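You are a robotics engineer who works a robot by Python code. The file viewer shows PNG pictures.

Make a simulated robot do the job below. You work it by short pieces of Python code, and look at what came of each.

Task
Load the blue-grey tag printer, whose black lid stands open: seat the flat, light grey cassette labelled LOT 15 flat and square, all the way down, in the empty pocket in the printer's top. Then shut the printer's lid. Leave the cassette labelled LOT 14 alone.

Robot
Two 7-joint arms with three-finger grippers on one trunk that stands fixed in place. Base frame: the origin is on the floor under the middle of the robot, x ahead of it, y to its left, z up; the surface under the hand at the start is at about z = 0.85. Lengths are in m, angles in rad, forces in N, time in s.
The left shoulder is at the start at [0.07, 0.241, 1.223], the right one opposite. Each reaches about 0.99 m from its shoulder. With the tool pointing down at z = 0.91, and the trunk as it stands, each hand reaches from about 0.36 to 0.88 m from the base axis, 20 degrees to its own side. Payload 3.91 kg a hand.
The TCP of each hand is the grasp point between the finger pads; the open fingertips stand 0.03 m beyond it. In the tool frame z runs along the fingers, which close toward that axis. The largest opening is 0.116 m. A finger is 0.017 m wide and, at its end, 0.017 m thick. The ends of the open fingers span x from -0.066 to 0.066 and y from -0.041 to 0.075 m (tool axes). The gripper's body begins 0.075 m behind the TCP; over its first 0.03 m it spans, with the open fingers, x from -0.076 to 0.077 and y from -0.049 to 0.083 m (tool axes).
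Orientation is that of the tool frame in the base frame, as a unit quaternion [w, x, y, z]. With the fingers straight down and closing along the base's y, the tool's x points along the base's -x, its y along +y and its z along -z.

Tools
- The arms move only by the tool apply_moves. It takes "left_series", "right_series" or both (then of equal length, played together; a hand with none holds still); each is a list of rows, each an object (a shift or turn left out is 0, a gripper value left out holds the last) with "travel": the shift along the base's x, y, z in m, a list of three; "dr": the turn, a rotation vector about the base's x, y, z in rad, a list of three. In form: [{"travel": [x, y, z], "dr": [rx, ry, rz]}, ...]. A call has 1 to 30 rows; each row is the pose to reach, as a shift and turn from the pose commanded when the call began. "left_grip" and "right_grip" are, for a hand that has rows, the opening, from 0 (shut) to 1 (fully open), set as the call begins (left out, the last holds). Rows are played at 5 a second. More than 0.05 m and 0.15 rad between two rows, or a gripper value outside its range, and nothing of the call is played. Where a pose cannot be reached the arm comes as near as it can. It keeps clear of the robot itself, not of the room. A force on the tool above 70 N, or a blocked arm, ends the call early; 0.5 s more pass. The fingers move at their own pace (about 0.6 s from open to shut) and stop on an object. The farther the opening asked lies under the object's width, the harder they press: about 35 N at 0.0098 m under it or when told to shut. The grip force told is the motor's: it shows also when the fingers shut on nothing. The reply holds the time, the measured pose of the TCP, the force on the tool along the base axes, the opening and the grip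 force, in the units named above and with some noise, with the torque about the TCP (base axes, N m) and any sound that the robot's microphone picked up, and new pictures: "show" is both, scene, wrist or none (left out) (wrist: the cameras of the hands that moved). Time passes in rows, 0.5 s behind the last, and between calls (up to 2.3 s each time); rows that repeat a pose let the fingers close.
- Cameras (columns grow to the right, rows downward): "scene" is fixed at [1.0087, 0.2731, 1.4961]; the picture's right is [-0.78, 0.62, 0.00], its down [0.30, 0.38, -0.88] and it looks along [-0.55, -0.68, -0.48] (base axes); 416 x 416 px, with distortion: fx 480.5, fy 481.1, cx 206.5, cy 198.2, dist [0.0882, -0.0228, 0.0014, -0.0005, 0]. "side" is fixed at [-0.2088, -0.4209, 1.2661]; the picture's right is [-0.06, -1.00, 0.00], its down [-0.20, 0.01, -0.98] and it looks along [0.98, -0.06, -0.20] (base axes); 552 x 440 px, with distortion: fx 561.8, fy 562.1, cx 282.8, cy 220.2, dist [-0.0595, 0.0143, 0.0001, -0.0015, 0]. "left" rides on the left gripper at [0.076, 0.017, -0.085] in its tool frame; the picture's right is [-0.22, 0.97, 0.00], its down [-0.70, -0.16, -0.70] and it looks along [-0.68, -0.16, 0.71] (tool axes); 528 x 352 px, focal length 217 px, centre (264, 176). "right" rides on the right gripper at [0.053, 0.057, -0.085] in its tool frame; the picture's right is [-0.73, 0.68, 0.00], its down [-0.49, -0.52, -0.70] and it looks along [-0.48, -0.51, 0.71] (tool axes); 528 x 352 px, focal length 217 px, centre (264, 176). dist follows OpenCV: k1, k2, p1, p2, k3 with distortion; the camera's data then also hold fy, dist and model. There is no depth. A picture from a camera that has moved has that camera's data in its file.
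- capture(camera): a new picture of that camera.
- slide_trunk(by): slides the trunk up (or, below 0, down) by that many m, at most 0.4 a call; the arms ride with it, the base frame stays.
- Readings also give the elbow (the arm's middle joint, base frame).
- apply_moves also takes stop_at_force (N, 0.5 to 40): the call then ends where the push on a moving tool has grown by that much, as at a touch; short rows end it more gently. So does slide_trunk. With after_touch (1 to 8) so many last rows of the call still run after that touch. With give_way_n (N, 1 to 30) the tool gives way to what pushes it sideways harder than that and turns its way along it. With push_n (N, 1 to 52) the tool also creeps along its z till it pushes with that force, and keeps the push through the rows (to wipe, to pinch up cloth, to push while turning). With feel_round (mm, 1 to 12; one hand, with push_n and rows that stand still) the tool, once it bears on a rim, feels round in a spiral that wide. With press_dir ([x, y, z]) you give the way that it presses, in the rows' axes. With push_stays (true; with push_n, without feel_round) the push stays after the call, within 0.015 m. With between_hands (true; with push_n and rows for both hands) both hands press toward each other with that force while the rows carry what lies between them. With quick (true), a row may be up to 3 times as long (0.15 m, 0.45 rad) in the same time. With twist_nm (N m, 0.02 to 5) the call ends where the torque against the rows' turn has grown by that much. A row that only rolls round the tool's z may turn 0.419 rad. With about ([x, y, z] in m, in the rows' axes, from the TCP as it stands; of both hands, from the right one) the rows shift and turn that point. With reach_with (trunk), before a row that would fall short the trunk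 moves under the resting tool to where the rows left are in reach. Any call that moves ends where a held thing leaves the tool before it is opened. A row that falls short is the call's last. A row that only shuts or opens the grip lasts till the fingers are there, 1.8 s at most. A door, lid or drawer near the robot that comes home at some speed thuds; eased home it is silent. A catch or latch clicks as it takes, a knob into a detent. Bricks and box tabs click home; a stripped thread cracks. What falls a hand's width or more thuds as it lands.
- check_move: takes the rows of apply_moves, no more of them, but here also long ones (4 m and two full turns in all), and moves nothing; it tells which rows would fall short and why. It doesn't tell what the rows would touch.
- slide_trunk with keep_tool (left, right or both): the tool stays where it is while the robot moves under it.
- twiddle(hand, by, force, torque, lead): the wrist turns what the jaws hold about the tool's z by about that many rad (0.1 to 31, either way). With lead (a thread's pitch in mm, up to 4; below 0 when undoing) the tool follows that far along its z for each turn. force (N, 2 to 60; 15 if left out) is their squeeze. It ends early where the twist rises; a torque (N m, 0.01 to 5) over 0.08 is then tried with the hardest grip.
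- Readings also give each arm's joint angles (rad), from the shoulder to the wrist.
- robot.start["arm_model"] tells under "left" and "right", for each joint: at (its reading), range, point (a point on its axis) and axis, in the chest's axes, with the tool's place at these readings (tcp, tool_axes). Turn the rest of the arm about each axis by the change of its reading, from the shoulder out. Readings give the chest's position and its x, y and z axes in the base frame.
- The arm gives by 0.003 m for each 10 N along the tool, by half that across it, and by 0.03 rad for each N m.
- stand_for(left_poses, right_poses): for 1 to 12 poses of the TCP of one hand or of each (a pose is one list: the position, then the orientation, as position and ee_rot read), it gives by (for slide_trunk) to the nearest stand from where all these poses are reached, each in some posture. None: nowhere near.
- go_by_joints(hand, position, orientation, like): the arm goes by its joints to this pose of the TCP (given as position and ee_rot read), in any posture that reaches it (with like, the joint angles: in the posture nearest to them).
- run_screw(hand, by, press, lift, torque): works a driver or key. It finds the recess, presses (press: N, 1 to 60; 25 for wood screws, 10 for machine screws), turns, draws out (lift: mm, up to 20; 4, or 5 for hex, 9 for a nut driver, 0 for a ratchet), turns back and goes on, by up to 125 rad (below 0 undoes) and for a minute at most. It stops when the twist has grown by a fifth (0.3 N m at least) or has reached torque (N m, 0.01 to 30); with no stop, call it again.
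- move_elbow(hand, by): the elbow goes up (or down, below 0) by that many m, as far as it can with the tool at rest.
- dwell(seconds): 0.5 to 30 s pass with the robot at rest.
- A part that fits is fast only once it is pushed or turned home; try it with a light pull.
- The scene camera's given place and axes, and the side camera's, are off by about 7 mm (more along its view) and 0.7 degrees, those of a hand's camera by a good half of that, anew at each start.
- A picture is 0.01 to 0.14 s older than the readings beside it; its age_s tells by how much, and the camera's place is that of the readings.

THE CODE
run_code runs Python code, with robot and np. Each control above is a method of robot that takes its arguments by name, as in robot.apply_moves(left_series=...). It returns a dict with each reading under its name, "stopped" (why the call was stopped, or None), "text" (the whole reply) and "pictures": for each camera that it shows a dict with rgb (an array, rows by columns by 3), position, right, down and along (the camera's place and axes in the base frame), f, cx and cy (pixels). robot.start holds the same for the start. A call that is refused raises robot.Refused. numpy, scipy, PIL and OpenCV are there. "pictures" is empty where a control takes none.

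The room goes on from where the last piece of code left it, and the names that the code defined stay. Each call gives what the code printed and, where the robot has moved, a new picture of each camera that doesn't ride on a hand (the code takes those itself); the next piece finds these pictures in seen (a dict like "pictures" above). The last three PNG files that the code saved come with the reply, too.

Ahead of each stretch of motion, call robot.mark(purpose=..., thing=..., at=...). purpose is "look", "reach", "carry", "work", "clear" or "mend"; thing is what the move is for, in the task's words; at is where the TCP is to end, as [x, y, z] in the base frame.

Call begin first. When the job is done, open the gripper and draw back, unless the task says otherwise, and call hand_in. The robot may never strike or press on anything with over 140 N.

Request:
begin()

```text
The code runs in /workdir/runs/start0.
time: 0.0
left_position: [0.5139, -0.0224, 1.2664]
left_ee_rot: [0.0, 0.0, 1.0, 0.001]
left_contact_force: [0.3, -0.3, 0.8]
left_moment: [0.03, 0.02, -0.01]
left_gripper_width: 0.116
left_grasp_force: 0.0
left_joint angles: [2.786, 0.045, 0.721, 1.595, 0.183, -1.56, 1.211]
left_elbow: [0.2246, 0.2356, 1.5614]
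right_position: [0.4855, -0.526, 1.2809]
right_ee_rot: [0.0, 0.001, 1.0, 0.001]
right_contact_force: [-0.9, 0.0, -0.3]
right_moment: [0.02, -0.02, 0.01]
right_gripper_width: 0.1159
right_grasp_force: 0.1
right_joint angles: [2.855, -0.003, -0.737, 1.606, 0.668, -1.583, -0.295]
right_elbow: [0.196, -0.2619, 1.5704]
trunk travel left (down, up): [-0.76, 0.08]
chest position: [0.0051, -0.0022, 1.2214]
chest axes: [[1.0, -0.0004, -0.0033], [0.0004, 1.0, 0.0013], [0.0033, -0.0013, 1.0]]
at 0 s; pictures: scene, side
```

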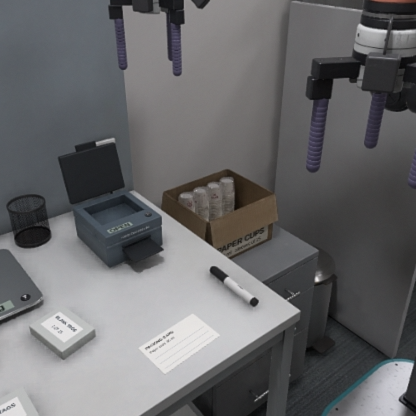

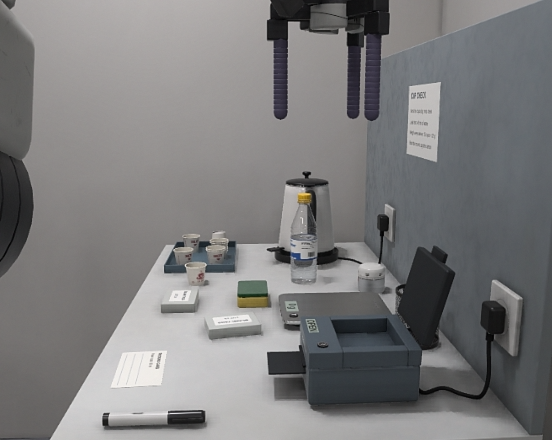

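```python
import cv2
from PIL import Image
print(robot.start.keys())
print(robot.start["arm_model"])
pics={}
for c in ["scene","side","left","right"]:
    r=robot.capture(camera=c)
    p=r["pictures"][c]
    pics[c]=p
    print(c,{k:v for k,v in p.items() if k!="rgb"})
def sv(p,name,s=2,crop=None):
    im=p["rgb"]
    if crop: im=im[crop[1]:crop[3],crop[0]:crop[2]]
    im=cv2.resize(im,None,fx=s,fy=s,interpolation=cv2.INTER_CUBIC)
    Image.fromarray(im).save(name)
sv(pics["scene"],"scene.png",3);sv(pics["left"],"left.png",2);sv(pics["right"],"right.png",2)
```

```text
dict_keys(['stopped', 'text', 'time', 'left_position', 'left_ee_rot', 'left_contact_force', 'left_moment', 'left_gripper_width', 'left_grasp_force', 'left_joint angles', 'left_elbow', 'right_position', 'right_ee_rot', 'right_contact_force', 'right_moment', 'right_gripper_width', 'right_grasp_force', 'right_joint angles', 'right_elbow', 'trunk travel left (down, up)', 'chest position', 'chest axes', 'pictures', 'arm_model'])
{'left': {'at': [2.78624, 0.0452, 0.7203, 1.59541, 0.18413, -1.55998, 1.21126], 'range': [[-1.15192, 2.96706], [-0.40143, 2.56563], [-2.56563, 2.56563], [0.03491, 2.51327], [-2.86234, 2.86234], [-2.86234, 2.86234], [-3.00197, 3.00197]], 'point': [[0.066, 0.1667, 0.0004], [0.066, 0.2426, 0.0003], [0.1042, 0.2477, 0.1044], [0.2168, 0.2383, 0.3398], [0.3168, 0.1569, 0.3385], [0.5042, -0.0181, 0.2714], [0.5045, -0.0182, 0.2164]], 'axis': [[0.0, -1.0, 0.0013], [-0.9387, 0.0004, 0.3448], [-0.3445, -0.0464, -0.9377], [0.6075, 0.7505, -0.2603], [-0.7071, 0.6602, 0.2533], [-0.8134, -0.3039, 0.496], [-0.0057, 0.0015, 1.0]], 'slides': [False, False, False, False, False, False, False], 'tcp': [0.5055, -0.0185, 0.0464], 'tool_axes': [[-1.0, 0.0001, -0.0057], [0.0002, 1.0, -0.0015], [0.0057, -0.0015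, -1.0]]}, 'right': {'at': [2.85588, -0.00349, -0.73653, 1.60535, 0.66881, -1.58232, -0.29548], 'range': [[-1.15192, 2.96706], [-0.40143, 2.56563], [-2.56563, 2.56563], [0.03491, 2.51327], [-2.86234, 2.86234], [-2.86234, 2.86234], [-3.00197, 3.00197]], 'point': [[0.066, -0.1635, 0.0008], [0.066, -0.2394, 0.0009], [0.0969, -0.2389, 0.1075], [0.1923, -0.2595, 0.3497], [0.2897, -0.344, 0.3512], [0.4758, -0.5221, 0.2886], [0.4762, -0.5221, 0.2336]], 'axis': [[0.0, -1.0, 0.0013], [0.9604, -0.0004, -0.2786], [0.2786, 0.0047, 0.9604], [0.6444, 0.7405, -0.1906], [0.702, -0.6718, -0.2364], [-0.2494, -0.8291, -0.5003], [0.0059, -0.0016, -1.0]], 'slides': [False, False, False, False, False, False, False], 'tcp': [0.4772, -0.5224, 0.0636], 'tool_axes': [[-1.0, 0.0002, -0.0059], [0.0002, 1.0, -0.0016], [0.0059, -0.0016, -1.0]]}}
scene {'position': array([1.0087, 0.2731, 1.4961]), 'right': array([-0.7816,  0.6238,  0.    ]), 'down': array([ 0.3013,  0.3775, -0.8756]), 'along': array([-0.5462, -0.6844, -0.483 ]), 'f': 480.5, 'cx': 206.5, 'cy': 198.2, 'fy': 481.1, 'dist': array([ 0.0882, -0.0228,  0.0014, -0.0005,  0.    ]), 'model': 'radial', 'age_s': 0.102}
side {'position': array([-0.2088, -0.4209,  1.2661]), 'right': array([-0.0583, -0.9983,  0.    ]), 'down': array([-0.1972,  0.0115, -0.9803]), 'along': array([ 0.9786, -0.0572, -0.1976]), 'f': 561.8, 'cx': 282.8, 'cy': 220.2, 'fy': 562.1, 'dist': array([-0.0595,  0.0143,  0.0001, -0.0015,  0.    ]), 'model': 'radial', 'age_s': 0.1}
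left {'position': array([ 0.4398, -0.0045,  1.3507]), 'right': array([0.2239, 0.9746, 0.0014]), 'down': array([ 0.6971, -0.1611,  0.6985]), 'along': array([ 0.6811, -0.1554, -0.7155]), 'f': 216.7, 'cx': 264.0, 'cy': 176.0, 'age_s': 0.095}
right {'position': array([ 0.4316, -0.468 ,  1.3676]), 'right': array([ 7.322e-01,  6.811e-01, -6.000e-04]), 'down': array([ 0.4877, -0.5236,  0.6985]), 'along': array([ 0.4754, -0.5117, -0.7156]), 'f': 216.7, 'cx': 264.0, 'cy': 176.0, 'age_s': 0.098}
at 0 s; pictures: scene.png, left.png, right.png
```

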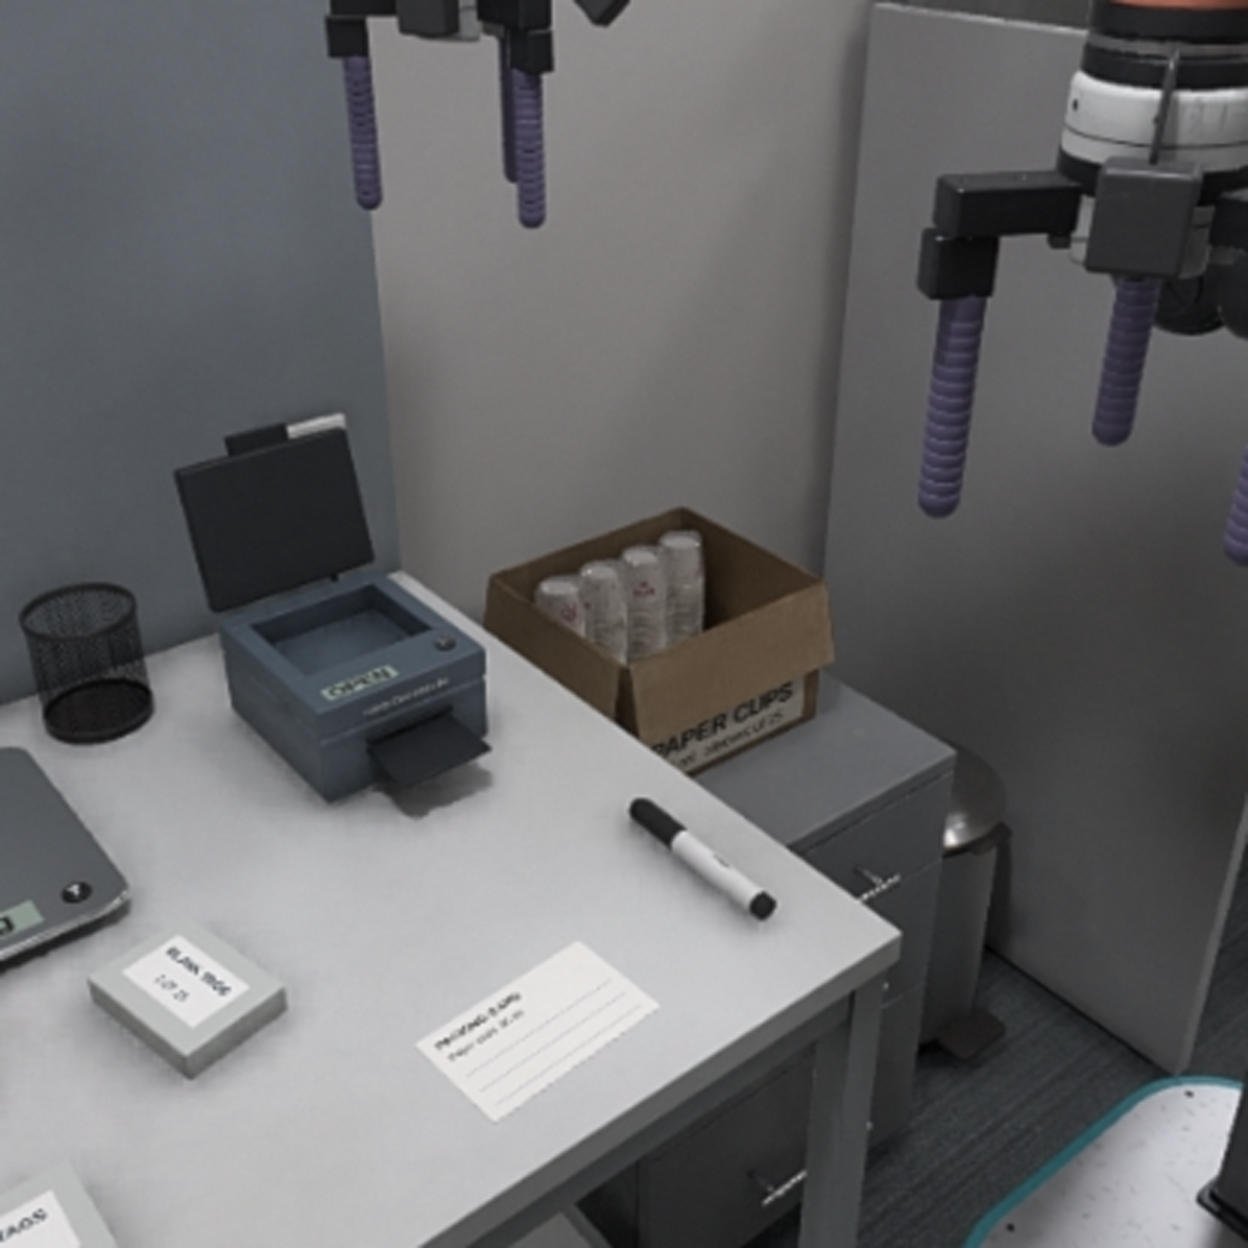

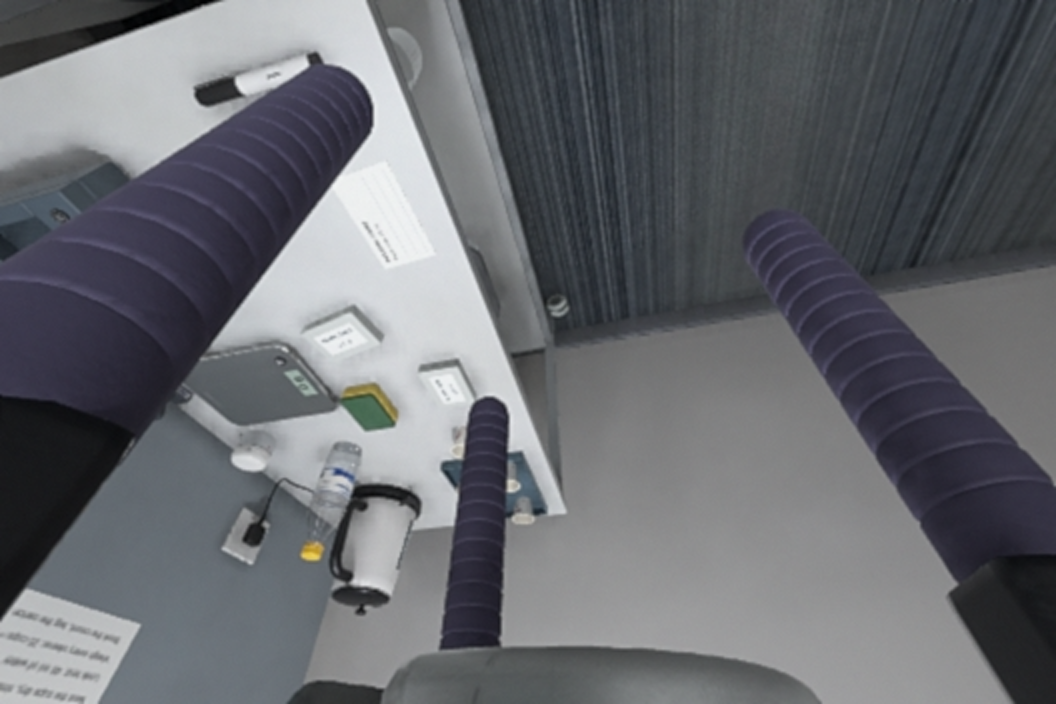

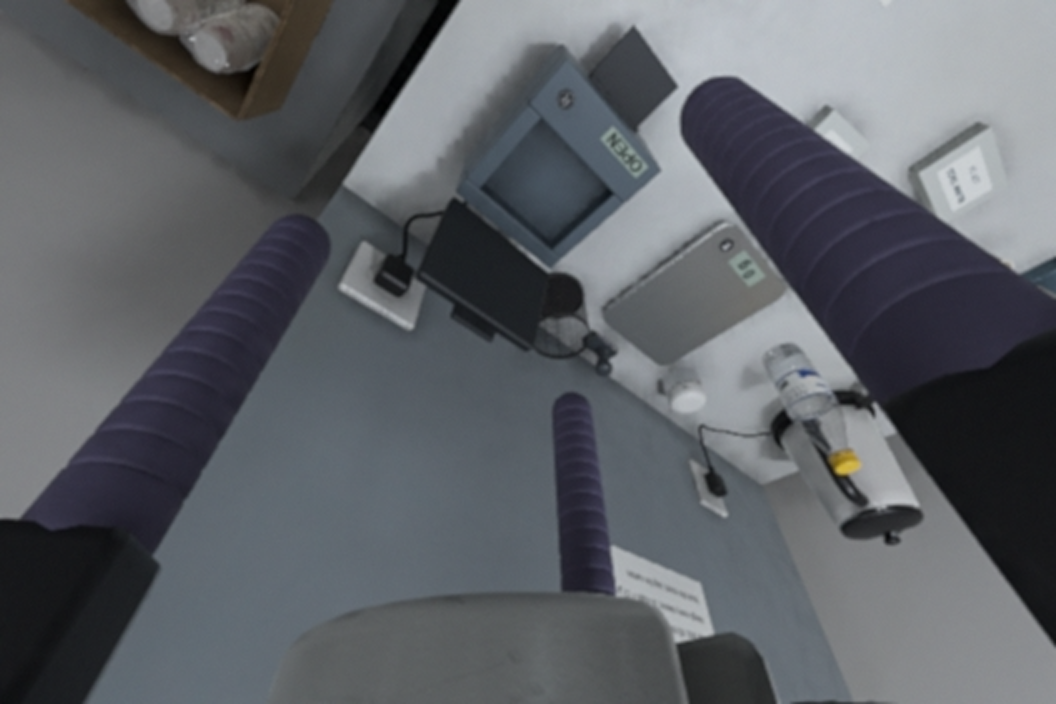

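```python
def avg(c,n=8):
    ps=[robot.capture(camera=c)["pictures"][c] for i in range(n)]
    p=dict(ps[-1]); p["rgb"]=np.mean([q["rgb"].astype(float) for q in ps],0).round().astype(np.uint8)
    for k in ["position","right","down","along"]: p[k]=np.mean([q[k] for q in ps],0)
    return p
P0={c:avg(c) for c in ["scene","side","left","right"]}
def svg(p,name,crop,s,g=1.0,step=10):
    im=p["rgb"][crop[1]:crop[3],crop[0]:crop[2]]
    im=(255*(im/255.)**g).astype(np.uint8)
    im=cv2.resize(im,None,fx=s,fy=s,interpolation=cv2.INTER_CUBIC)
    for u in range((crop[0]//step+1)*step,crop[2],step):
        X=int((u-crop[0]+.5)*s); cv2.line(im,(X,0),(X,8),(255,0,0),1); cv2.putText(im,str(u),(X-12,20),0,0.4,(255,0,0),1)
    for v in range((crop[1]//step+1)*step,crop[3],step):
        Y=int((v-crop[1]+.5)*s); cv2.line(im,(0,Y),(8,Y),(255,0,0),1); cv2.putText(im,str(v),(10,Y+4),0,0.4,(255,0,0),1)
    Image.fromarray(im).save(name)
svg(P0["scene"],"a.png",(50,130,180,280),8,0.7)
svg(P0["side"],"b.png",(260,235,470,415),6,0.7)
svg(P0["right"],"c.png",(195,5,350,185),7,0.7)
```

```text
at 0 s; pictures: a.png, b.png, c.png
```

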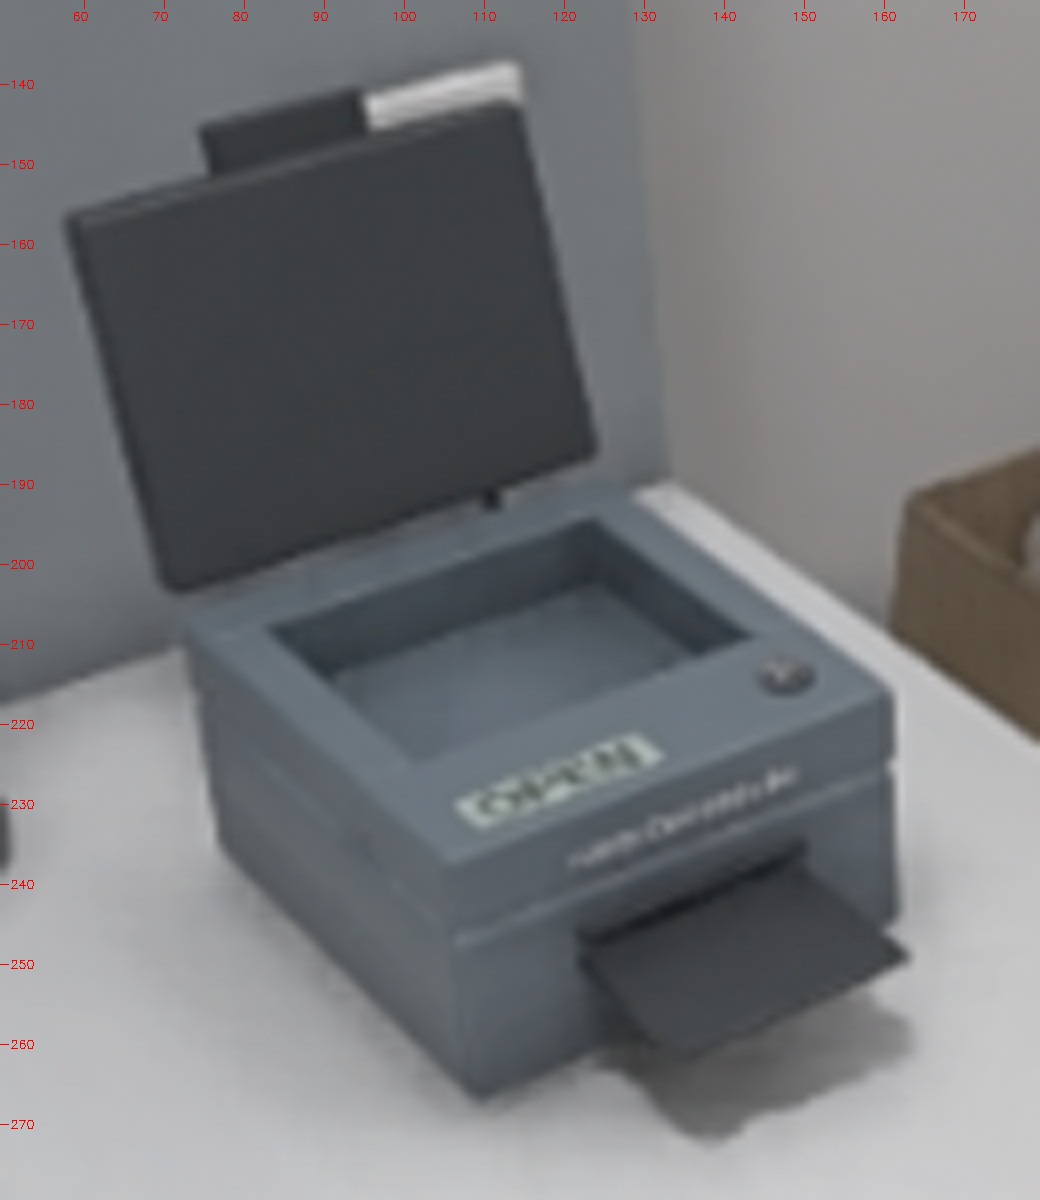

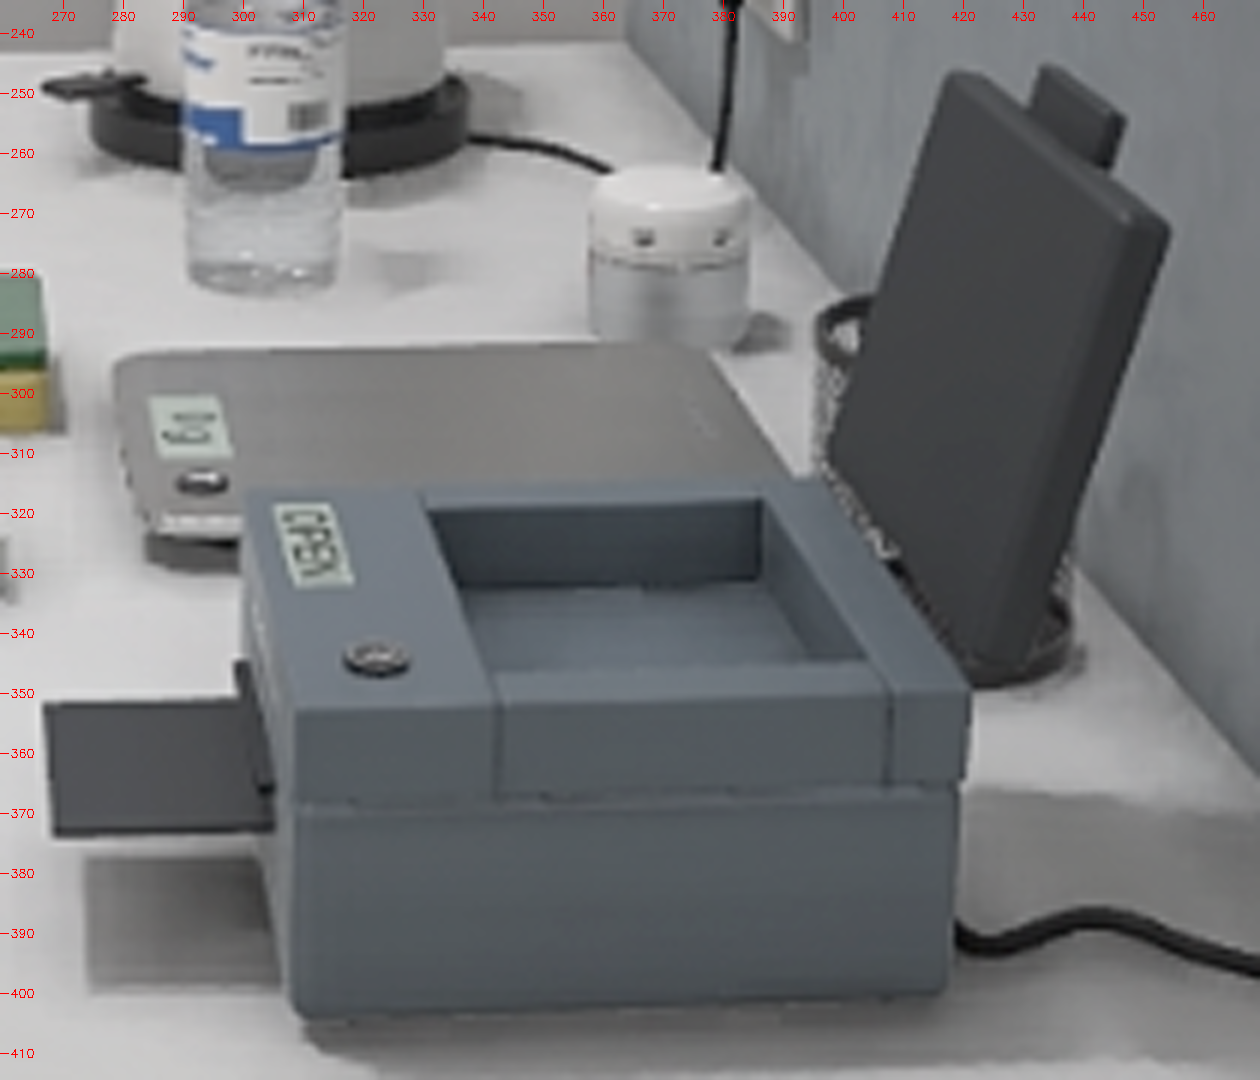

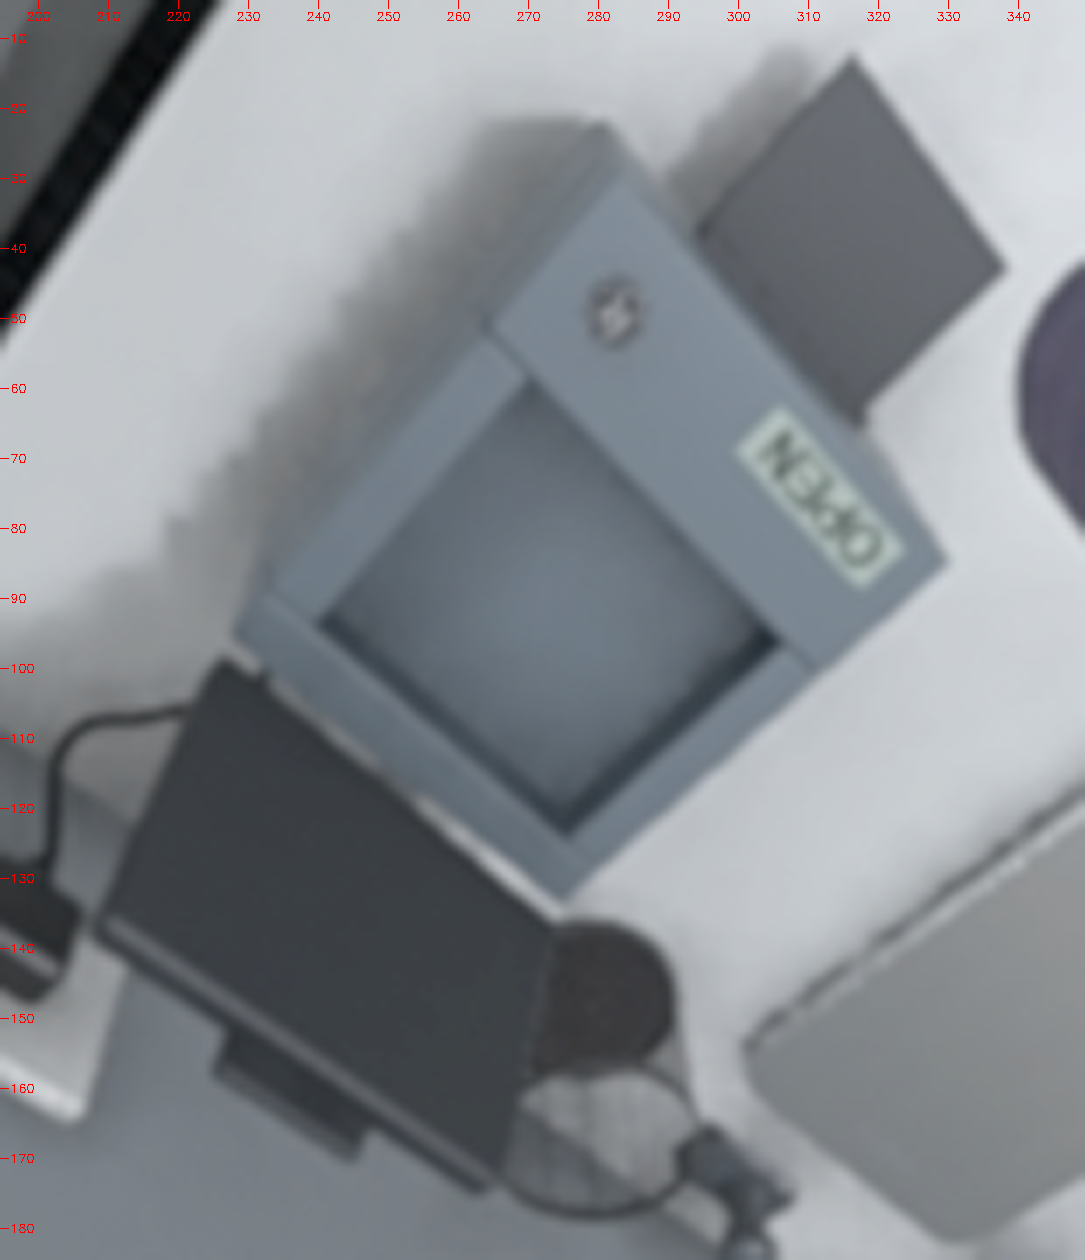

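```python
svg(P0["scene"],"a.png",(0,295,110,416),10,1.3)
svg(P0["side"],"b.png",(150,275,275,350),10,1.3)
svg(P0["left"],"c.png",(140,140,250,215),11,1.3)
```

```text
at 0 s; pictures: a.png, b.png, c.png
```

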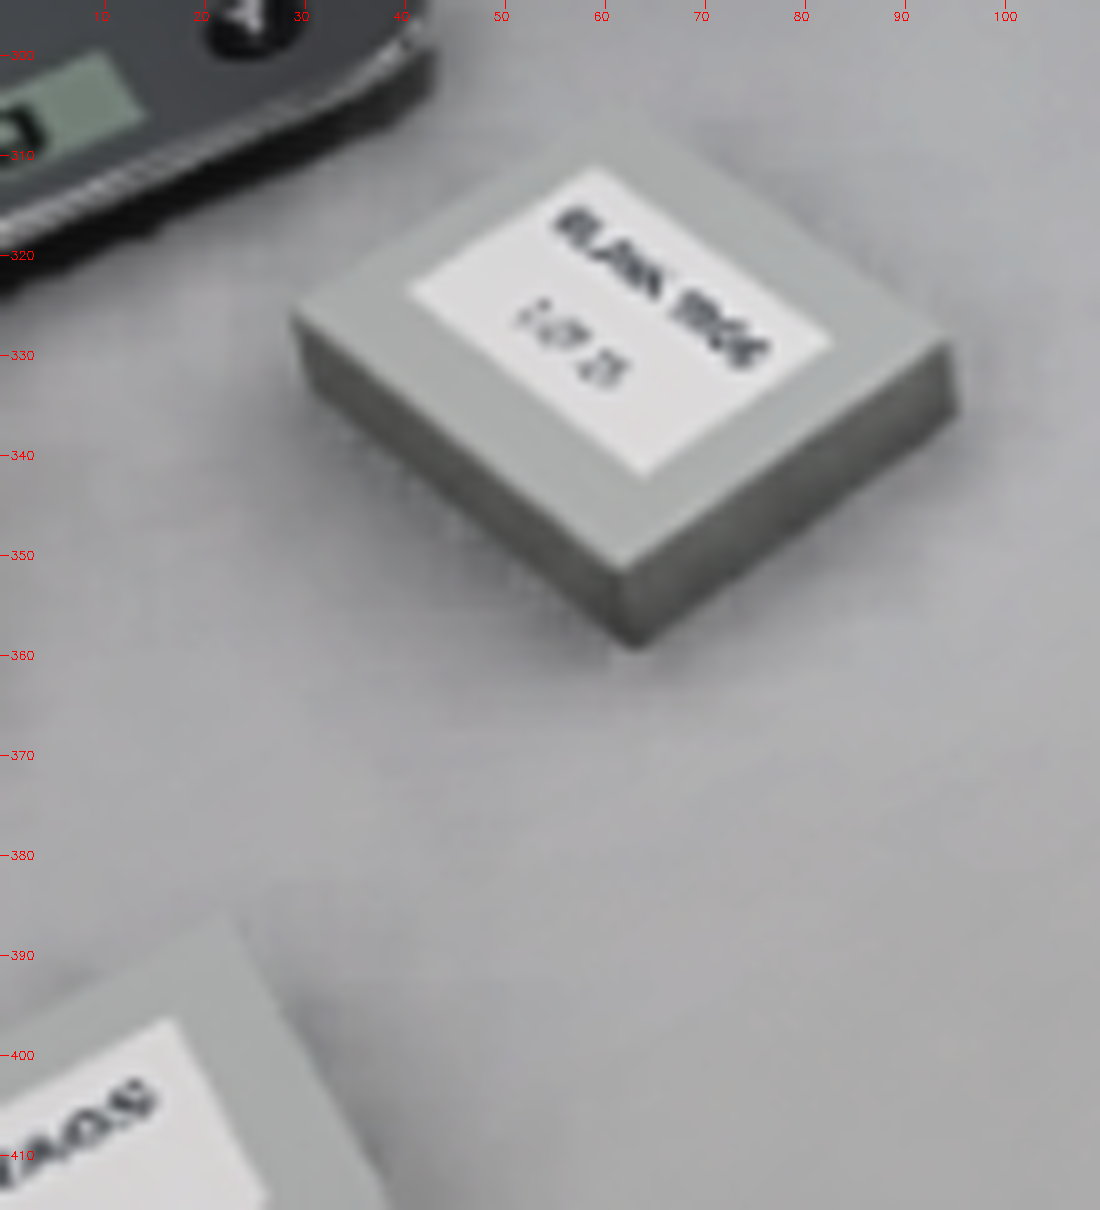

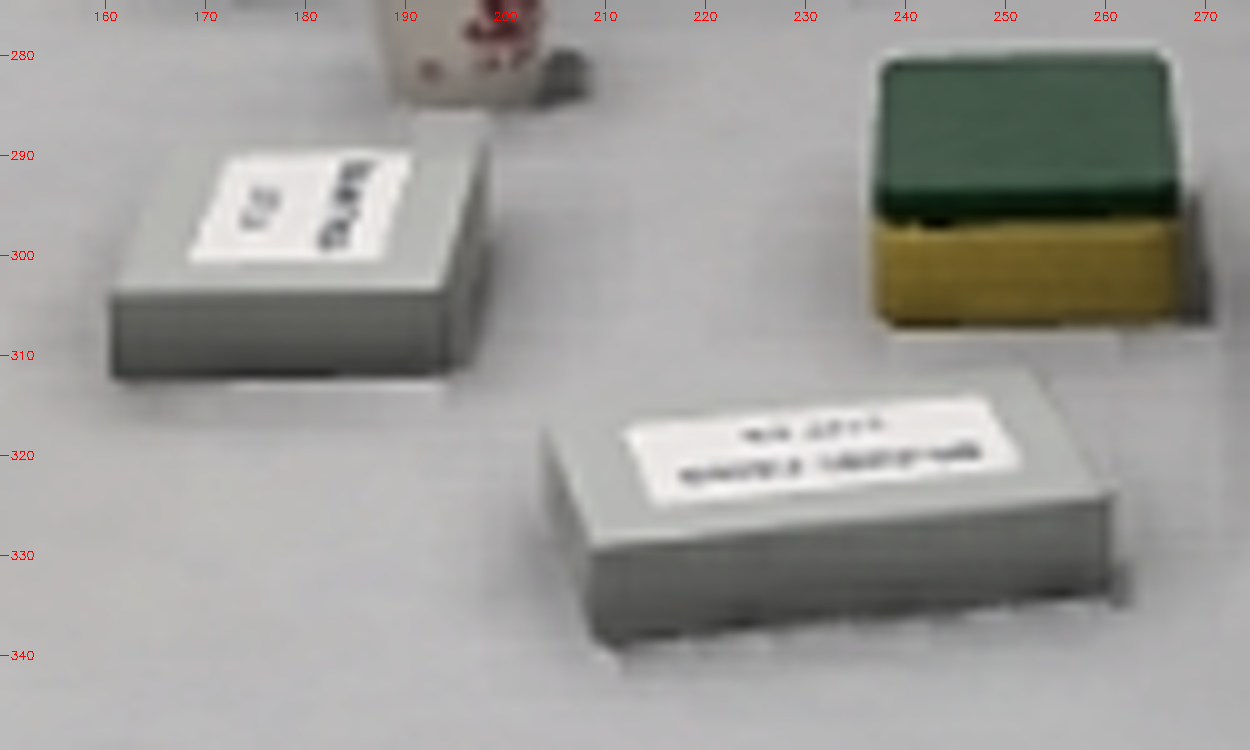

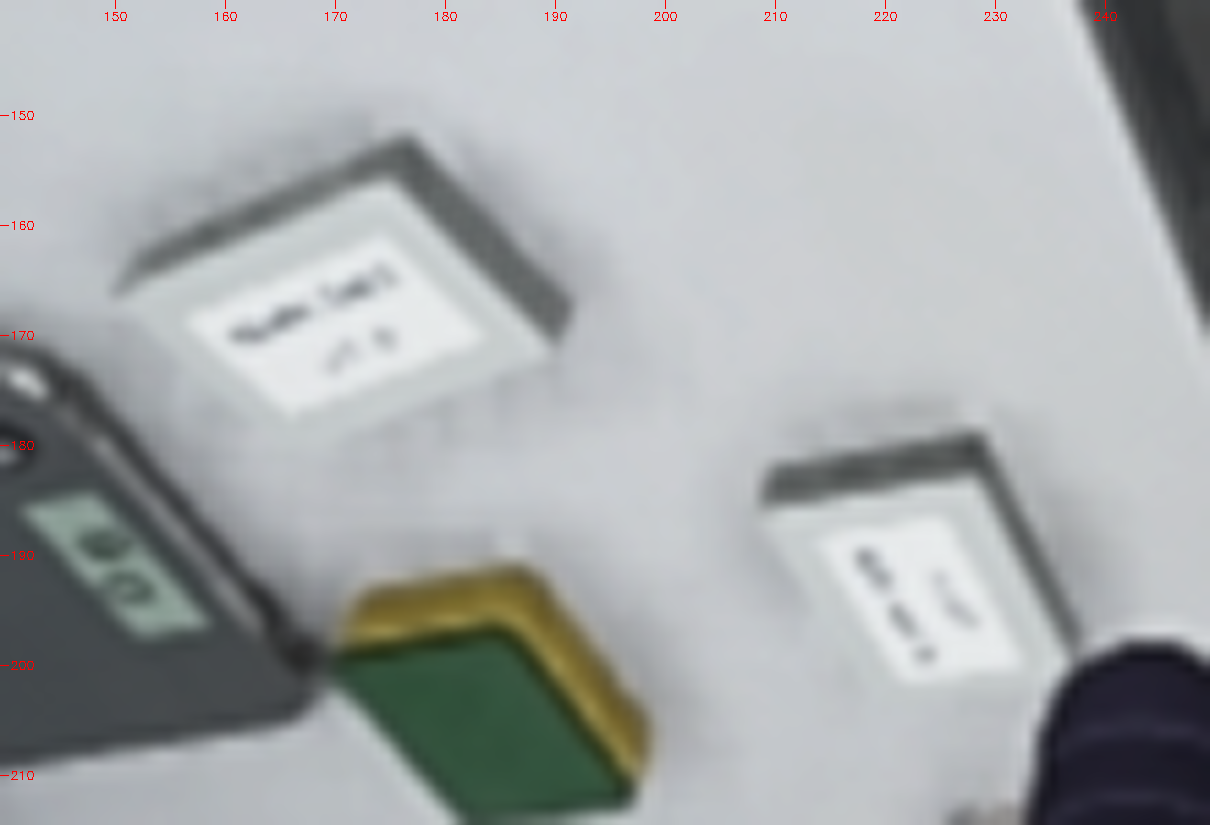

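```python
from scipy.spatial.transform import Rotation as Rot
from scipy.optimize import least_squares
np.set_printoptions(precision=4,suppress=True)
def camR(p):
    M=np.array([p["right"],p["down"],p["along"]],float)
    U,_,Vt=np.linalg.svd(M); return U@Vt
def proj(p,X,d=None):
    X=np.atleast_2d(X)
    Y=(X-p["position"])@camR(p).T
    if d is not None: Y=Rot.from_rotvec(d[3:]).apply(Y-d[:3])
    x=Y[:,0]/Y[:,2];y=Y[:,1]/Y[:,2]
    if "dist" in p:
        k1,k2,p1,p2,k3=p["dist"];r2=x*x+y*y;g=1+k1*r2+k2*r2**2+k3*r2**3
        x,y=x*g+2*p1*x*y+p2*(r2+2*x*x),y*g+p1*(r2+2*y*y)+2*p2*x*y
    return np.c_[p["f"]*x+p["cx"],p.get("fy",p["f"])*y+p["cy"]]
def px(c0,s,d): return {k:np.array(c0)+np.array(v)/s for k,v in d.items()}
O={}
O["scene"]={**px((50,130),8,dict(ppm=(268,627),pmm=(592,517),pmp=(755,637),ppp=(425,765),tpp=(452,865),tmp=(893,693),tpm=(183,622),trm=(910,957),trp=(682,1062),btn=(786,673),lp=(72,222),lm=(520,110),fmm=(597,580),tabp=(200,128),tabm=(360,90))),
 **px((0,295),10,dict(cpm=(292,313),cpp=(622,570),cmp=(948,340),bpp=(637,652),bmp=(960,412),Lpm=(405,290),Lmm=(596,165),Lmp=(835,342),Lpp=(643,478),Mmm=(172,1016)))}
O["side"]={**px((260,235),6,dict(ppp=(428,511),ppm=(762,499),pmm=(868,659),pmp=(487,676),tpp=(247,490),tmp=(295,711),tmm=(970,687),tpm=(825,478),trp=(43,704),trm=(53,831),btn=(378,655),lp=(947,74),lm=(1128,215),fpm=(757,580),tabp=(1042,66),tabm=(1115,120))),
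 **px((150,275),10,dict(cmp=(592,546),cmm=(1110,494),cpm=(1030,368),cpp=(541,425),bmp=(597,645),Lpp=(622,425),Lpm=(985,397),Lmm=(1022,467),Lmp=(655,505),Mmm=(381,260),Mmp=(188,261),Mpp=(228,157),Mpm=(413,152)))}
O["right"]=px((195,5),7,dict(pmp=(532,378),ppp=(781,640),ppm=(567,838),pmm=(317,623),tmp=(622,170),tpp=(949,562),tpm=(565,903),tmm=(232,632),trm=(853,54),trp=(1008,268),btn=(616,312),lm=(103,915),lp=(497,1172),fpm=(563,800),tabm=(215,1068),tabp=(358,1157)))
O["left"]=px((140,140),11,dict(cmm=(112,295),cmp=(388,177),cpp=(555,347),bmp=(408,135),bpp=(574,303),Lmm=(185,320),Lmp=(380,235),Lpp=(487,335),Lpm=(290,417),Mmm=(815,533),Mmp=(947,512),Mpp=(1027,670),Mpm=(905,688)))
names=sorted({k for c in O for k in O[c]})
cams=list(O)
def tri(obs):
    def f(X): return np.concatenate([proj(p,X,d)[0]-u for p,u,d in obs])
    r=least_squares(f,[.6,-.5,.9]); return r.x,r.fun
X0={}
for n in names:
    X0[n],e=tri([(P0[c],O[c][n],None) for c in cams if n in O[c]])
def res(v):
    D=v[:24].reshape(4,6);X=v[24:].reshape(-1,3);r=[]
    for i,c in enumerate(cams):
        ks=list(O[c]); r.append((proj(P0[c],X[[names.index(k) for k in ks]],D[i])-np.array([O[c][k] for k in ks])).ravel()/0.5)
        s=1 if c in("scene","side") else .55
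        r.append(D[i]/(s*np.array([.004,.004,.006,.007,.007,.007])))
    return np.concatenate(r)
r=least_squares(res,np.r_[np.zeros(24),np.array([X0[n] for n in names]).ravel()])
D=dict(zip(cams,r.x[:24].reshape(4,6)));X=dict(zip(names,r.x[24:].reshape(-1,3)))
print(D,np.sqrt(np.mean(r.fun**2)))
for n in names: print(n,X[n],X0[n])
```

```text
{'scene': array([ 0.003 ,  0.0038, -0.0033,  0.0083, -0.0021,  0.0052]), 'side': array([ 0.0019,  0.0024,  0.0004,  0.0001, -0.0009, -0.0041]), 'right': array([ 0.0022,  0.0013, -0.002 ,  0.0007, -0.0013,  0.0005]), 'left': array([-0.0023, -0.0008, -0.0016, -0.0008,  0.0059, -0.0037])} 0.5201900010067682
Lmm [ 0.7932 -0.4239  0.8671] [ 0.7929 -0.4239  0.8748]
Lmp [ 0.7787 -0.3557  0.8668] [ 0.7781 -0.3564  0.8743]
Lpm [ 0.8325 -0.4164  0.8663] [ 0.8318 -0.4167  0.8745]
Lpp [ 0.8183 -0.3467  0.8671] [ 0.8173 -0.3476  0.8751]
Mmm [ 0.9167 -0.2905  0.8668] [ 0.9147 -0.2927  0.8758]
Mmp [ 0.9181 -0.2497  0.8666] [ 0.9249 -0.2459  0.8653]
Mpm [ 0.9919 -0.2899  0.8658] [ 0.9999 -0.2861  0.8643]
Mpp [ 0.993  -0.2489  0.8652] [ 1.0007 -0.2449  0.8636]
bmp [ 0.7619 -0.3455  0.8468] [ 0.7612 -0.3463  0.8543]
bpp [ 0.8289 -0.3309  0.8465] [ 0.8297 -0.3288  0.8636]
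btn [ 0.5328 -0.5234  0.9329] [ 0.5301 -0.5238  0.9396]
cmm [ 0.7823 -0.44    0.8652] [ 0.7899 -0.4377  0.864 ]
cmp [ 0.7624 -0.345   0.8654] [ 0.7619 -0.3457  0.8728]
cpm [ 0.8494 -0.4254  0.865 ] [ 0.8473 -0.4282  0.8739]
cpp [ 0.8285 -0.3313  0.8645] [ 0.8273 -0.3325  0.8726]
fmm [-185.1811 -355.22   -225.1976] [ 0.5788 -0.5507  0.9824]
fpm [ 0.6328 -0.6403  0.9066] [ 0.6274 -0.6376  0.9125]
lm [ 0.5118 -0.6921  1.0431] [ 0.5098 -0.69    1.0494]
lp [ 0.6499 -0.6916  1.0419] [ 0.6474 -0.6903  1.0486]
pmm [ 0.5279 -0.6406  0.93  ] [ 0.5255 -0.6397  0.937 ]
pmp [ 0.5278 -0.5492  0.9295] [ 0.5253 -0.5493  0.9362]
ppm [ 0.6332 -0.6407  0.9298] [ 0.6304 -0.6402  0.9372]
ppp [ 0.6324 -0.5498  0.9292] [ 0.6293 -0.5503  0.9363]
tabm [ 0.5569 -0.7045  1.0543] [ 0.5547 -0.7025  1.0607]
tabp [ 0.6062 -0.7029  1.0554] [ 0.6038 -0.7011  1.0619]
tmm [ 0.5114 -0.6605  0.9294] [ 0.5083 -0.658   0.9346]
tmp [ 0.5121 -0.5014  0.929 ] [ 0.5096 -0.5021  0.9354]
tpm [ 0.6502 -0.6614  0.9284] [ 0.6475 -0.6609  0.9359]
tpp [ 0.6498 -0.5025  0.9295] [ 0.6464 -0.5037  0.9364]
trm [ 0.5454 -0.4467  0.8841] [ 0.5425 -0.4483  0.8907]
trp [ 0.617  -0.4465  0.8837] [ 0.6136 -0.4484  0.8906]
at 0 s; pictures: none, as the robot has not moved
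```

```python
def q2R(q): return Rot.from_quat([q[1],q[2],q[3],q[0]])
def R2q(R): q=R.as_quat(); return [q[3],q[0],q[1],q[2]]
Rdown=q2R([0,0,1,0])
def Ryaw(a): return Rot.from_euler("z",a-90,degrees=True)*Rdown   # tool y at azimuth a
cc=np.mean([X[k] for k in["Lmm","Lmp","Lpm","Lpp"]],0); d=X["Lmp"]-X["Lmm"]+X["Lpp"]-X["Lpm"]; ca=np.degrees(np.arctan2(d[1],d[0])); print(cc,ca)
g=cc+0.008*np.array([np.cos(np.radians(ca)),np.sin(np.radians(ca)),0]); g[2]=0.886
poses=[list(g)+R2q(Ryaw(ca)),list(g+[0,0,.12])+R2q(Ryaw(ca)),[.572,-.595,.96]+R2q(Ryaw(180)),[.572,-.595,1.1]+R2q(Ryaw(180)),[.58,-.71,1.07]+R2q(Ryaw(90))]
print(robot.stand_for(right_poses=[[float(x) for x in p] for p in poses]))
p0=np.array(robot.start["right_position"]);R0=q2R(robot.start["right_ee_rot"])
rows=[{"travel":(np.array(p[:3])-p0).tolist(),"dr":(q2R(p[3:])*R0.inv()).as_rotvec().tolist()} for p in [poses[1],poses[0],poses[1],poses[2],poses[3],poses[4]]]
print(robot.check_move(right_series=rows)["text"])
def onz(p,u,z,d=None):
    r=least_squares(lambda v:proj(p,[v[0],v[1],z],d)[0]-u,[.65,-.5]); return np.r_[r.x,z]
for n,u in dict(wall1=(470,366),wall2=(364,242),tab1=(50,437),tab2=(166,245),sponge=(238,307),sponge2=(267,307),scale=(284,329)).items(): print(n,onz(P0["side"],np.array(u),.848,D["side"]))
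svg(P0["side"],"b.png",(250,0,410,130),7,0.6)
svg(P0["scene"],"a.png",(290,0,416,200),6,0.6)
```

```text
[ 0.8057 -0.3857  0.8668] 101.74464884680347
{'stopped': None, 'text': 'by: None', 'by': None, 'pictures': {}}
every row is in reach
wall1 [ 0.6171 -0.7788  0.848 ]
wall2 [ 1.4834 -0.7782  0.848 ]
tab1 [ 0.4544 -0.1591  0.848 ]
tab2 [ 1.4909 -0.1624  0.848 ]
sponge [ 0.926  -0.3942  0.848 ]
sponge2 [ 0.9217 -0.4556  0.848 ]
scale [ 0.7987 -0.4841  0.848 ]
at 0 s; pictures: scene, side, b.png, a.png
```

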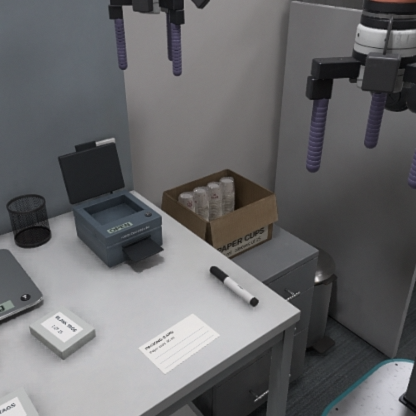

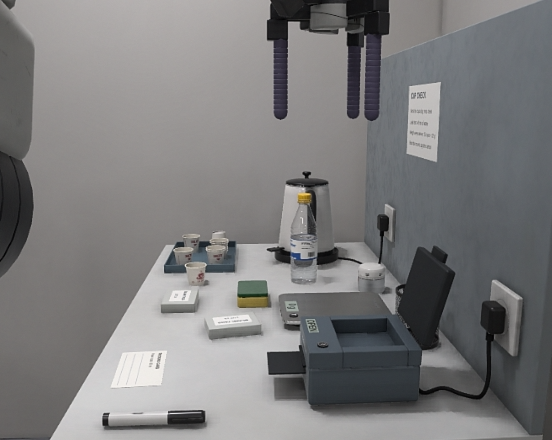

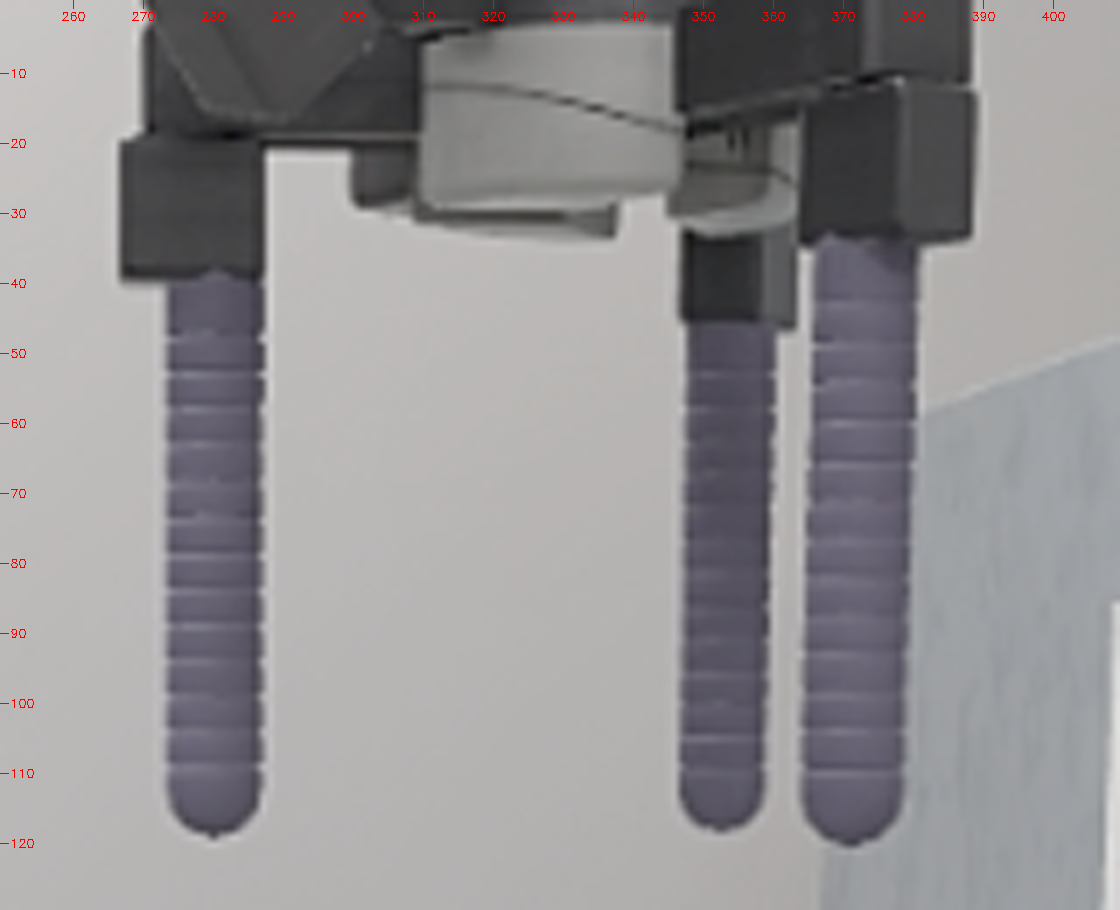

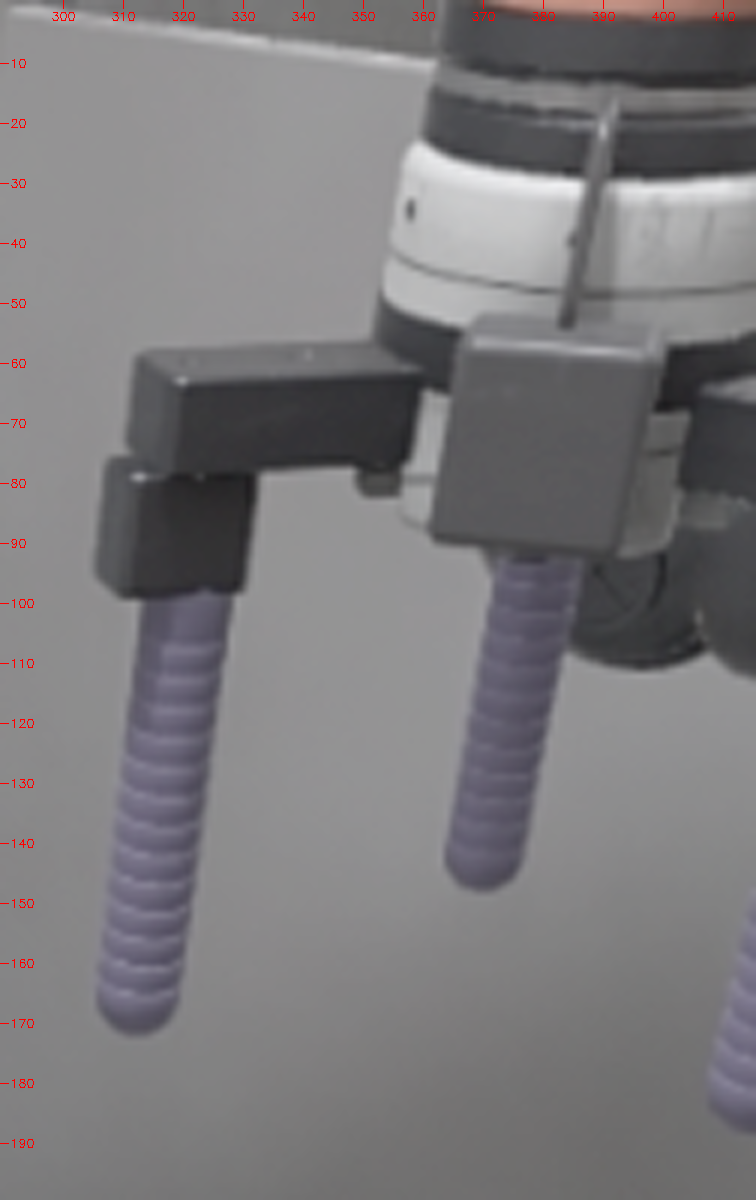

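```python
for p in poses: print(np.array(p),robot.stand_for(right_poses=[[float(x) for x in p]])["text"])
for dx in [0,.02,.04,.06]:
    p=poses[0]
    print(dx,robot.check_move(right_series=[{"travel":(np.array(p[:3])+[dx,0,0]-p0).tolist(),"dr":(q2R(p[3:])*R0.inv()).as_rotvec().tolist()}])["text"])
def rect(p,c,ang,w,h,d=None,s=6000):
    a=np.radians(ang);e1=np.array([np.cos(a),np.sin(a),0]);e2=np.array([np.sin(a),-np.cos(a),0])
    U,V=np.meshgrid(np.arange(-w/2,w/2,1/s),np.arange(-h/2,h/2,1/s))
    uv=proj(p,c+U.reshape(-1,1)*e1+V.reshape(-1,1)*e2,d).reshape(*U.shape,2).astype(np.float32)-.5
    return cv2.remap(p["rgb"],uv[...,0],uv[...,1],cv2.INTER_CUBIC)
Image.fromarray(rect(P0["scene"],cc,ca,.14,.11,D["scene"])).save("a.png")
```

```text
[ 0.804  -0.3779  0.886   0.     -0.1023  0.9948  0.    ] by: None
[ 0.804  -0.3779  1.006   0.     -0.1023  0.9948  0.    ] by: None
[ 0.572  -0.595   0.96    0.     -0.7071  0.7071  0.    ] by: 0.0
[ 0.572  -0.595   1.1     0.     -0.7071  0.7071  0.    ] by: 0.0
[ 0.58 -0.71  1.07  0.    0.    1.    0.  ] by: 0.0
0 every row is in reach
0.02 right hand would fall short: row 1 (row 1: the arm is stretched; short by 0.015 m and 0.0 rad; the last pose is in reach with the trunk moved by -0.1 m; with reach_with the robot looks for a place from which the rows are in reach)
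0.04 right hand would fall short: row 1 (row 1: the arm is stretched; short by 0.043 m and 0.017 rad; no clear posture reaches the last pose from here; it does with the tool turned by [0.105, -0.506, 0.0] rad about the base axes; with reach_with the robot looks for a place from which the rows are in reach)
0.06 right hand would fall short: row 1 (row 1: the arm is stretched; short by 0.072 m and 0.035 rad; no clear posture reaches the last pose from here; with reach_with the robot looks for a place from which the rows are in reach)
at 0 s; pictures: scene, side, a.png
```

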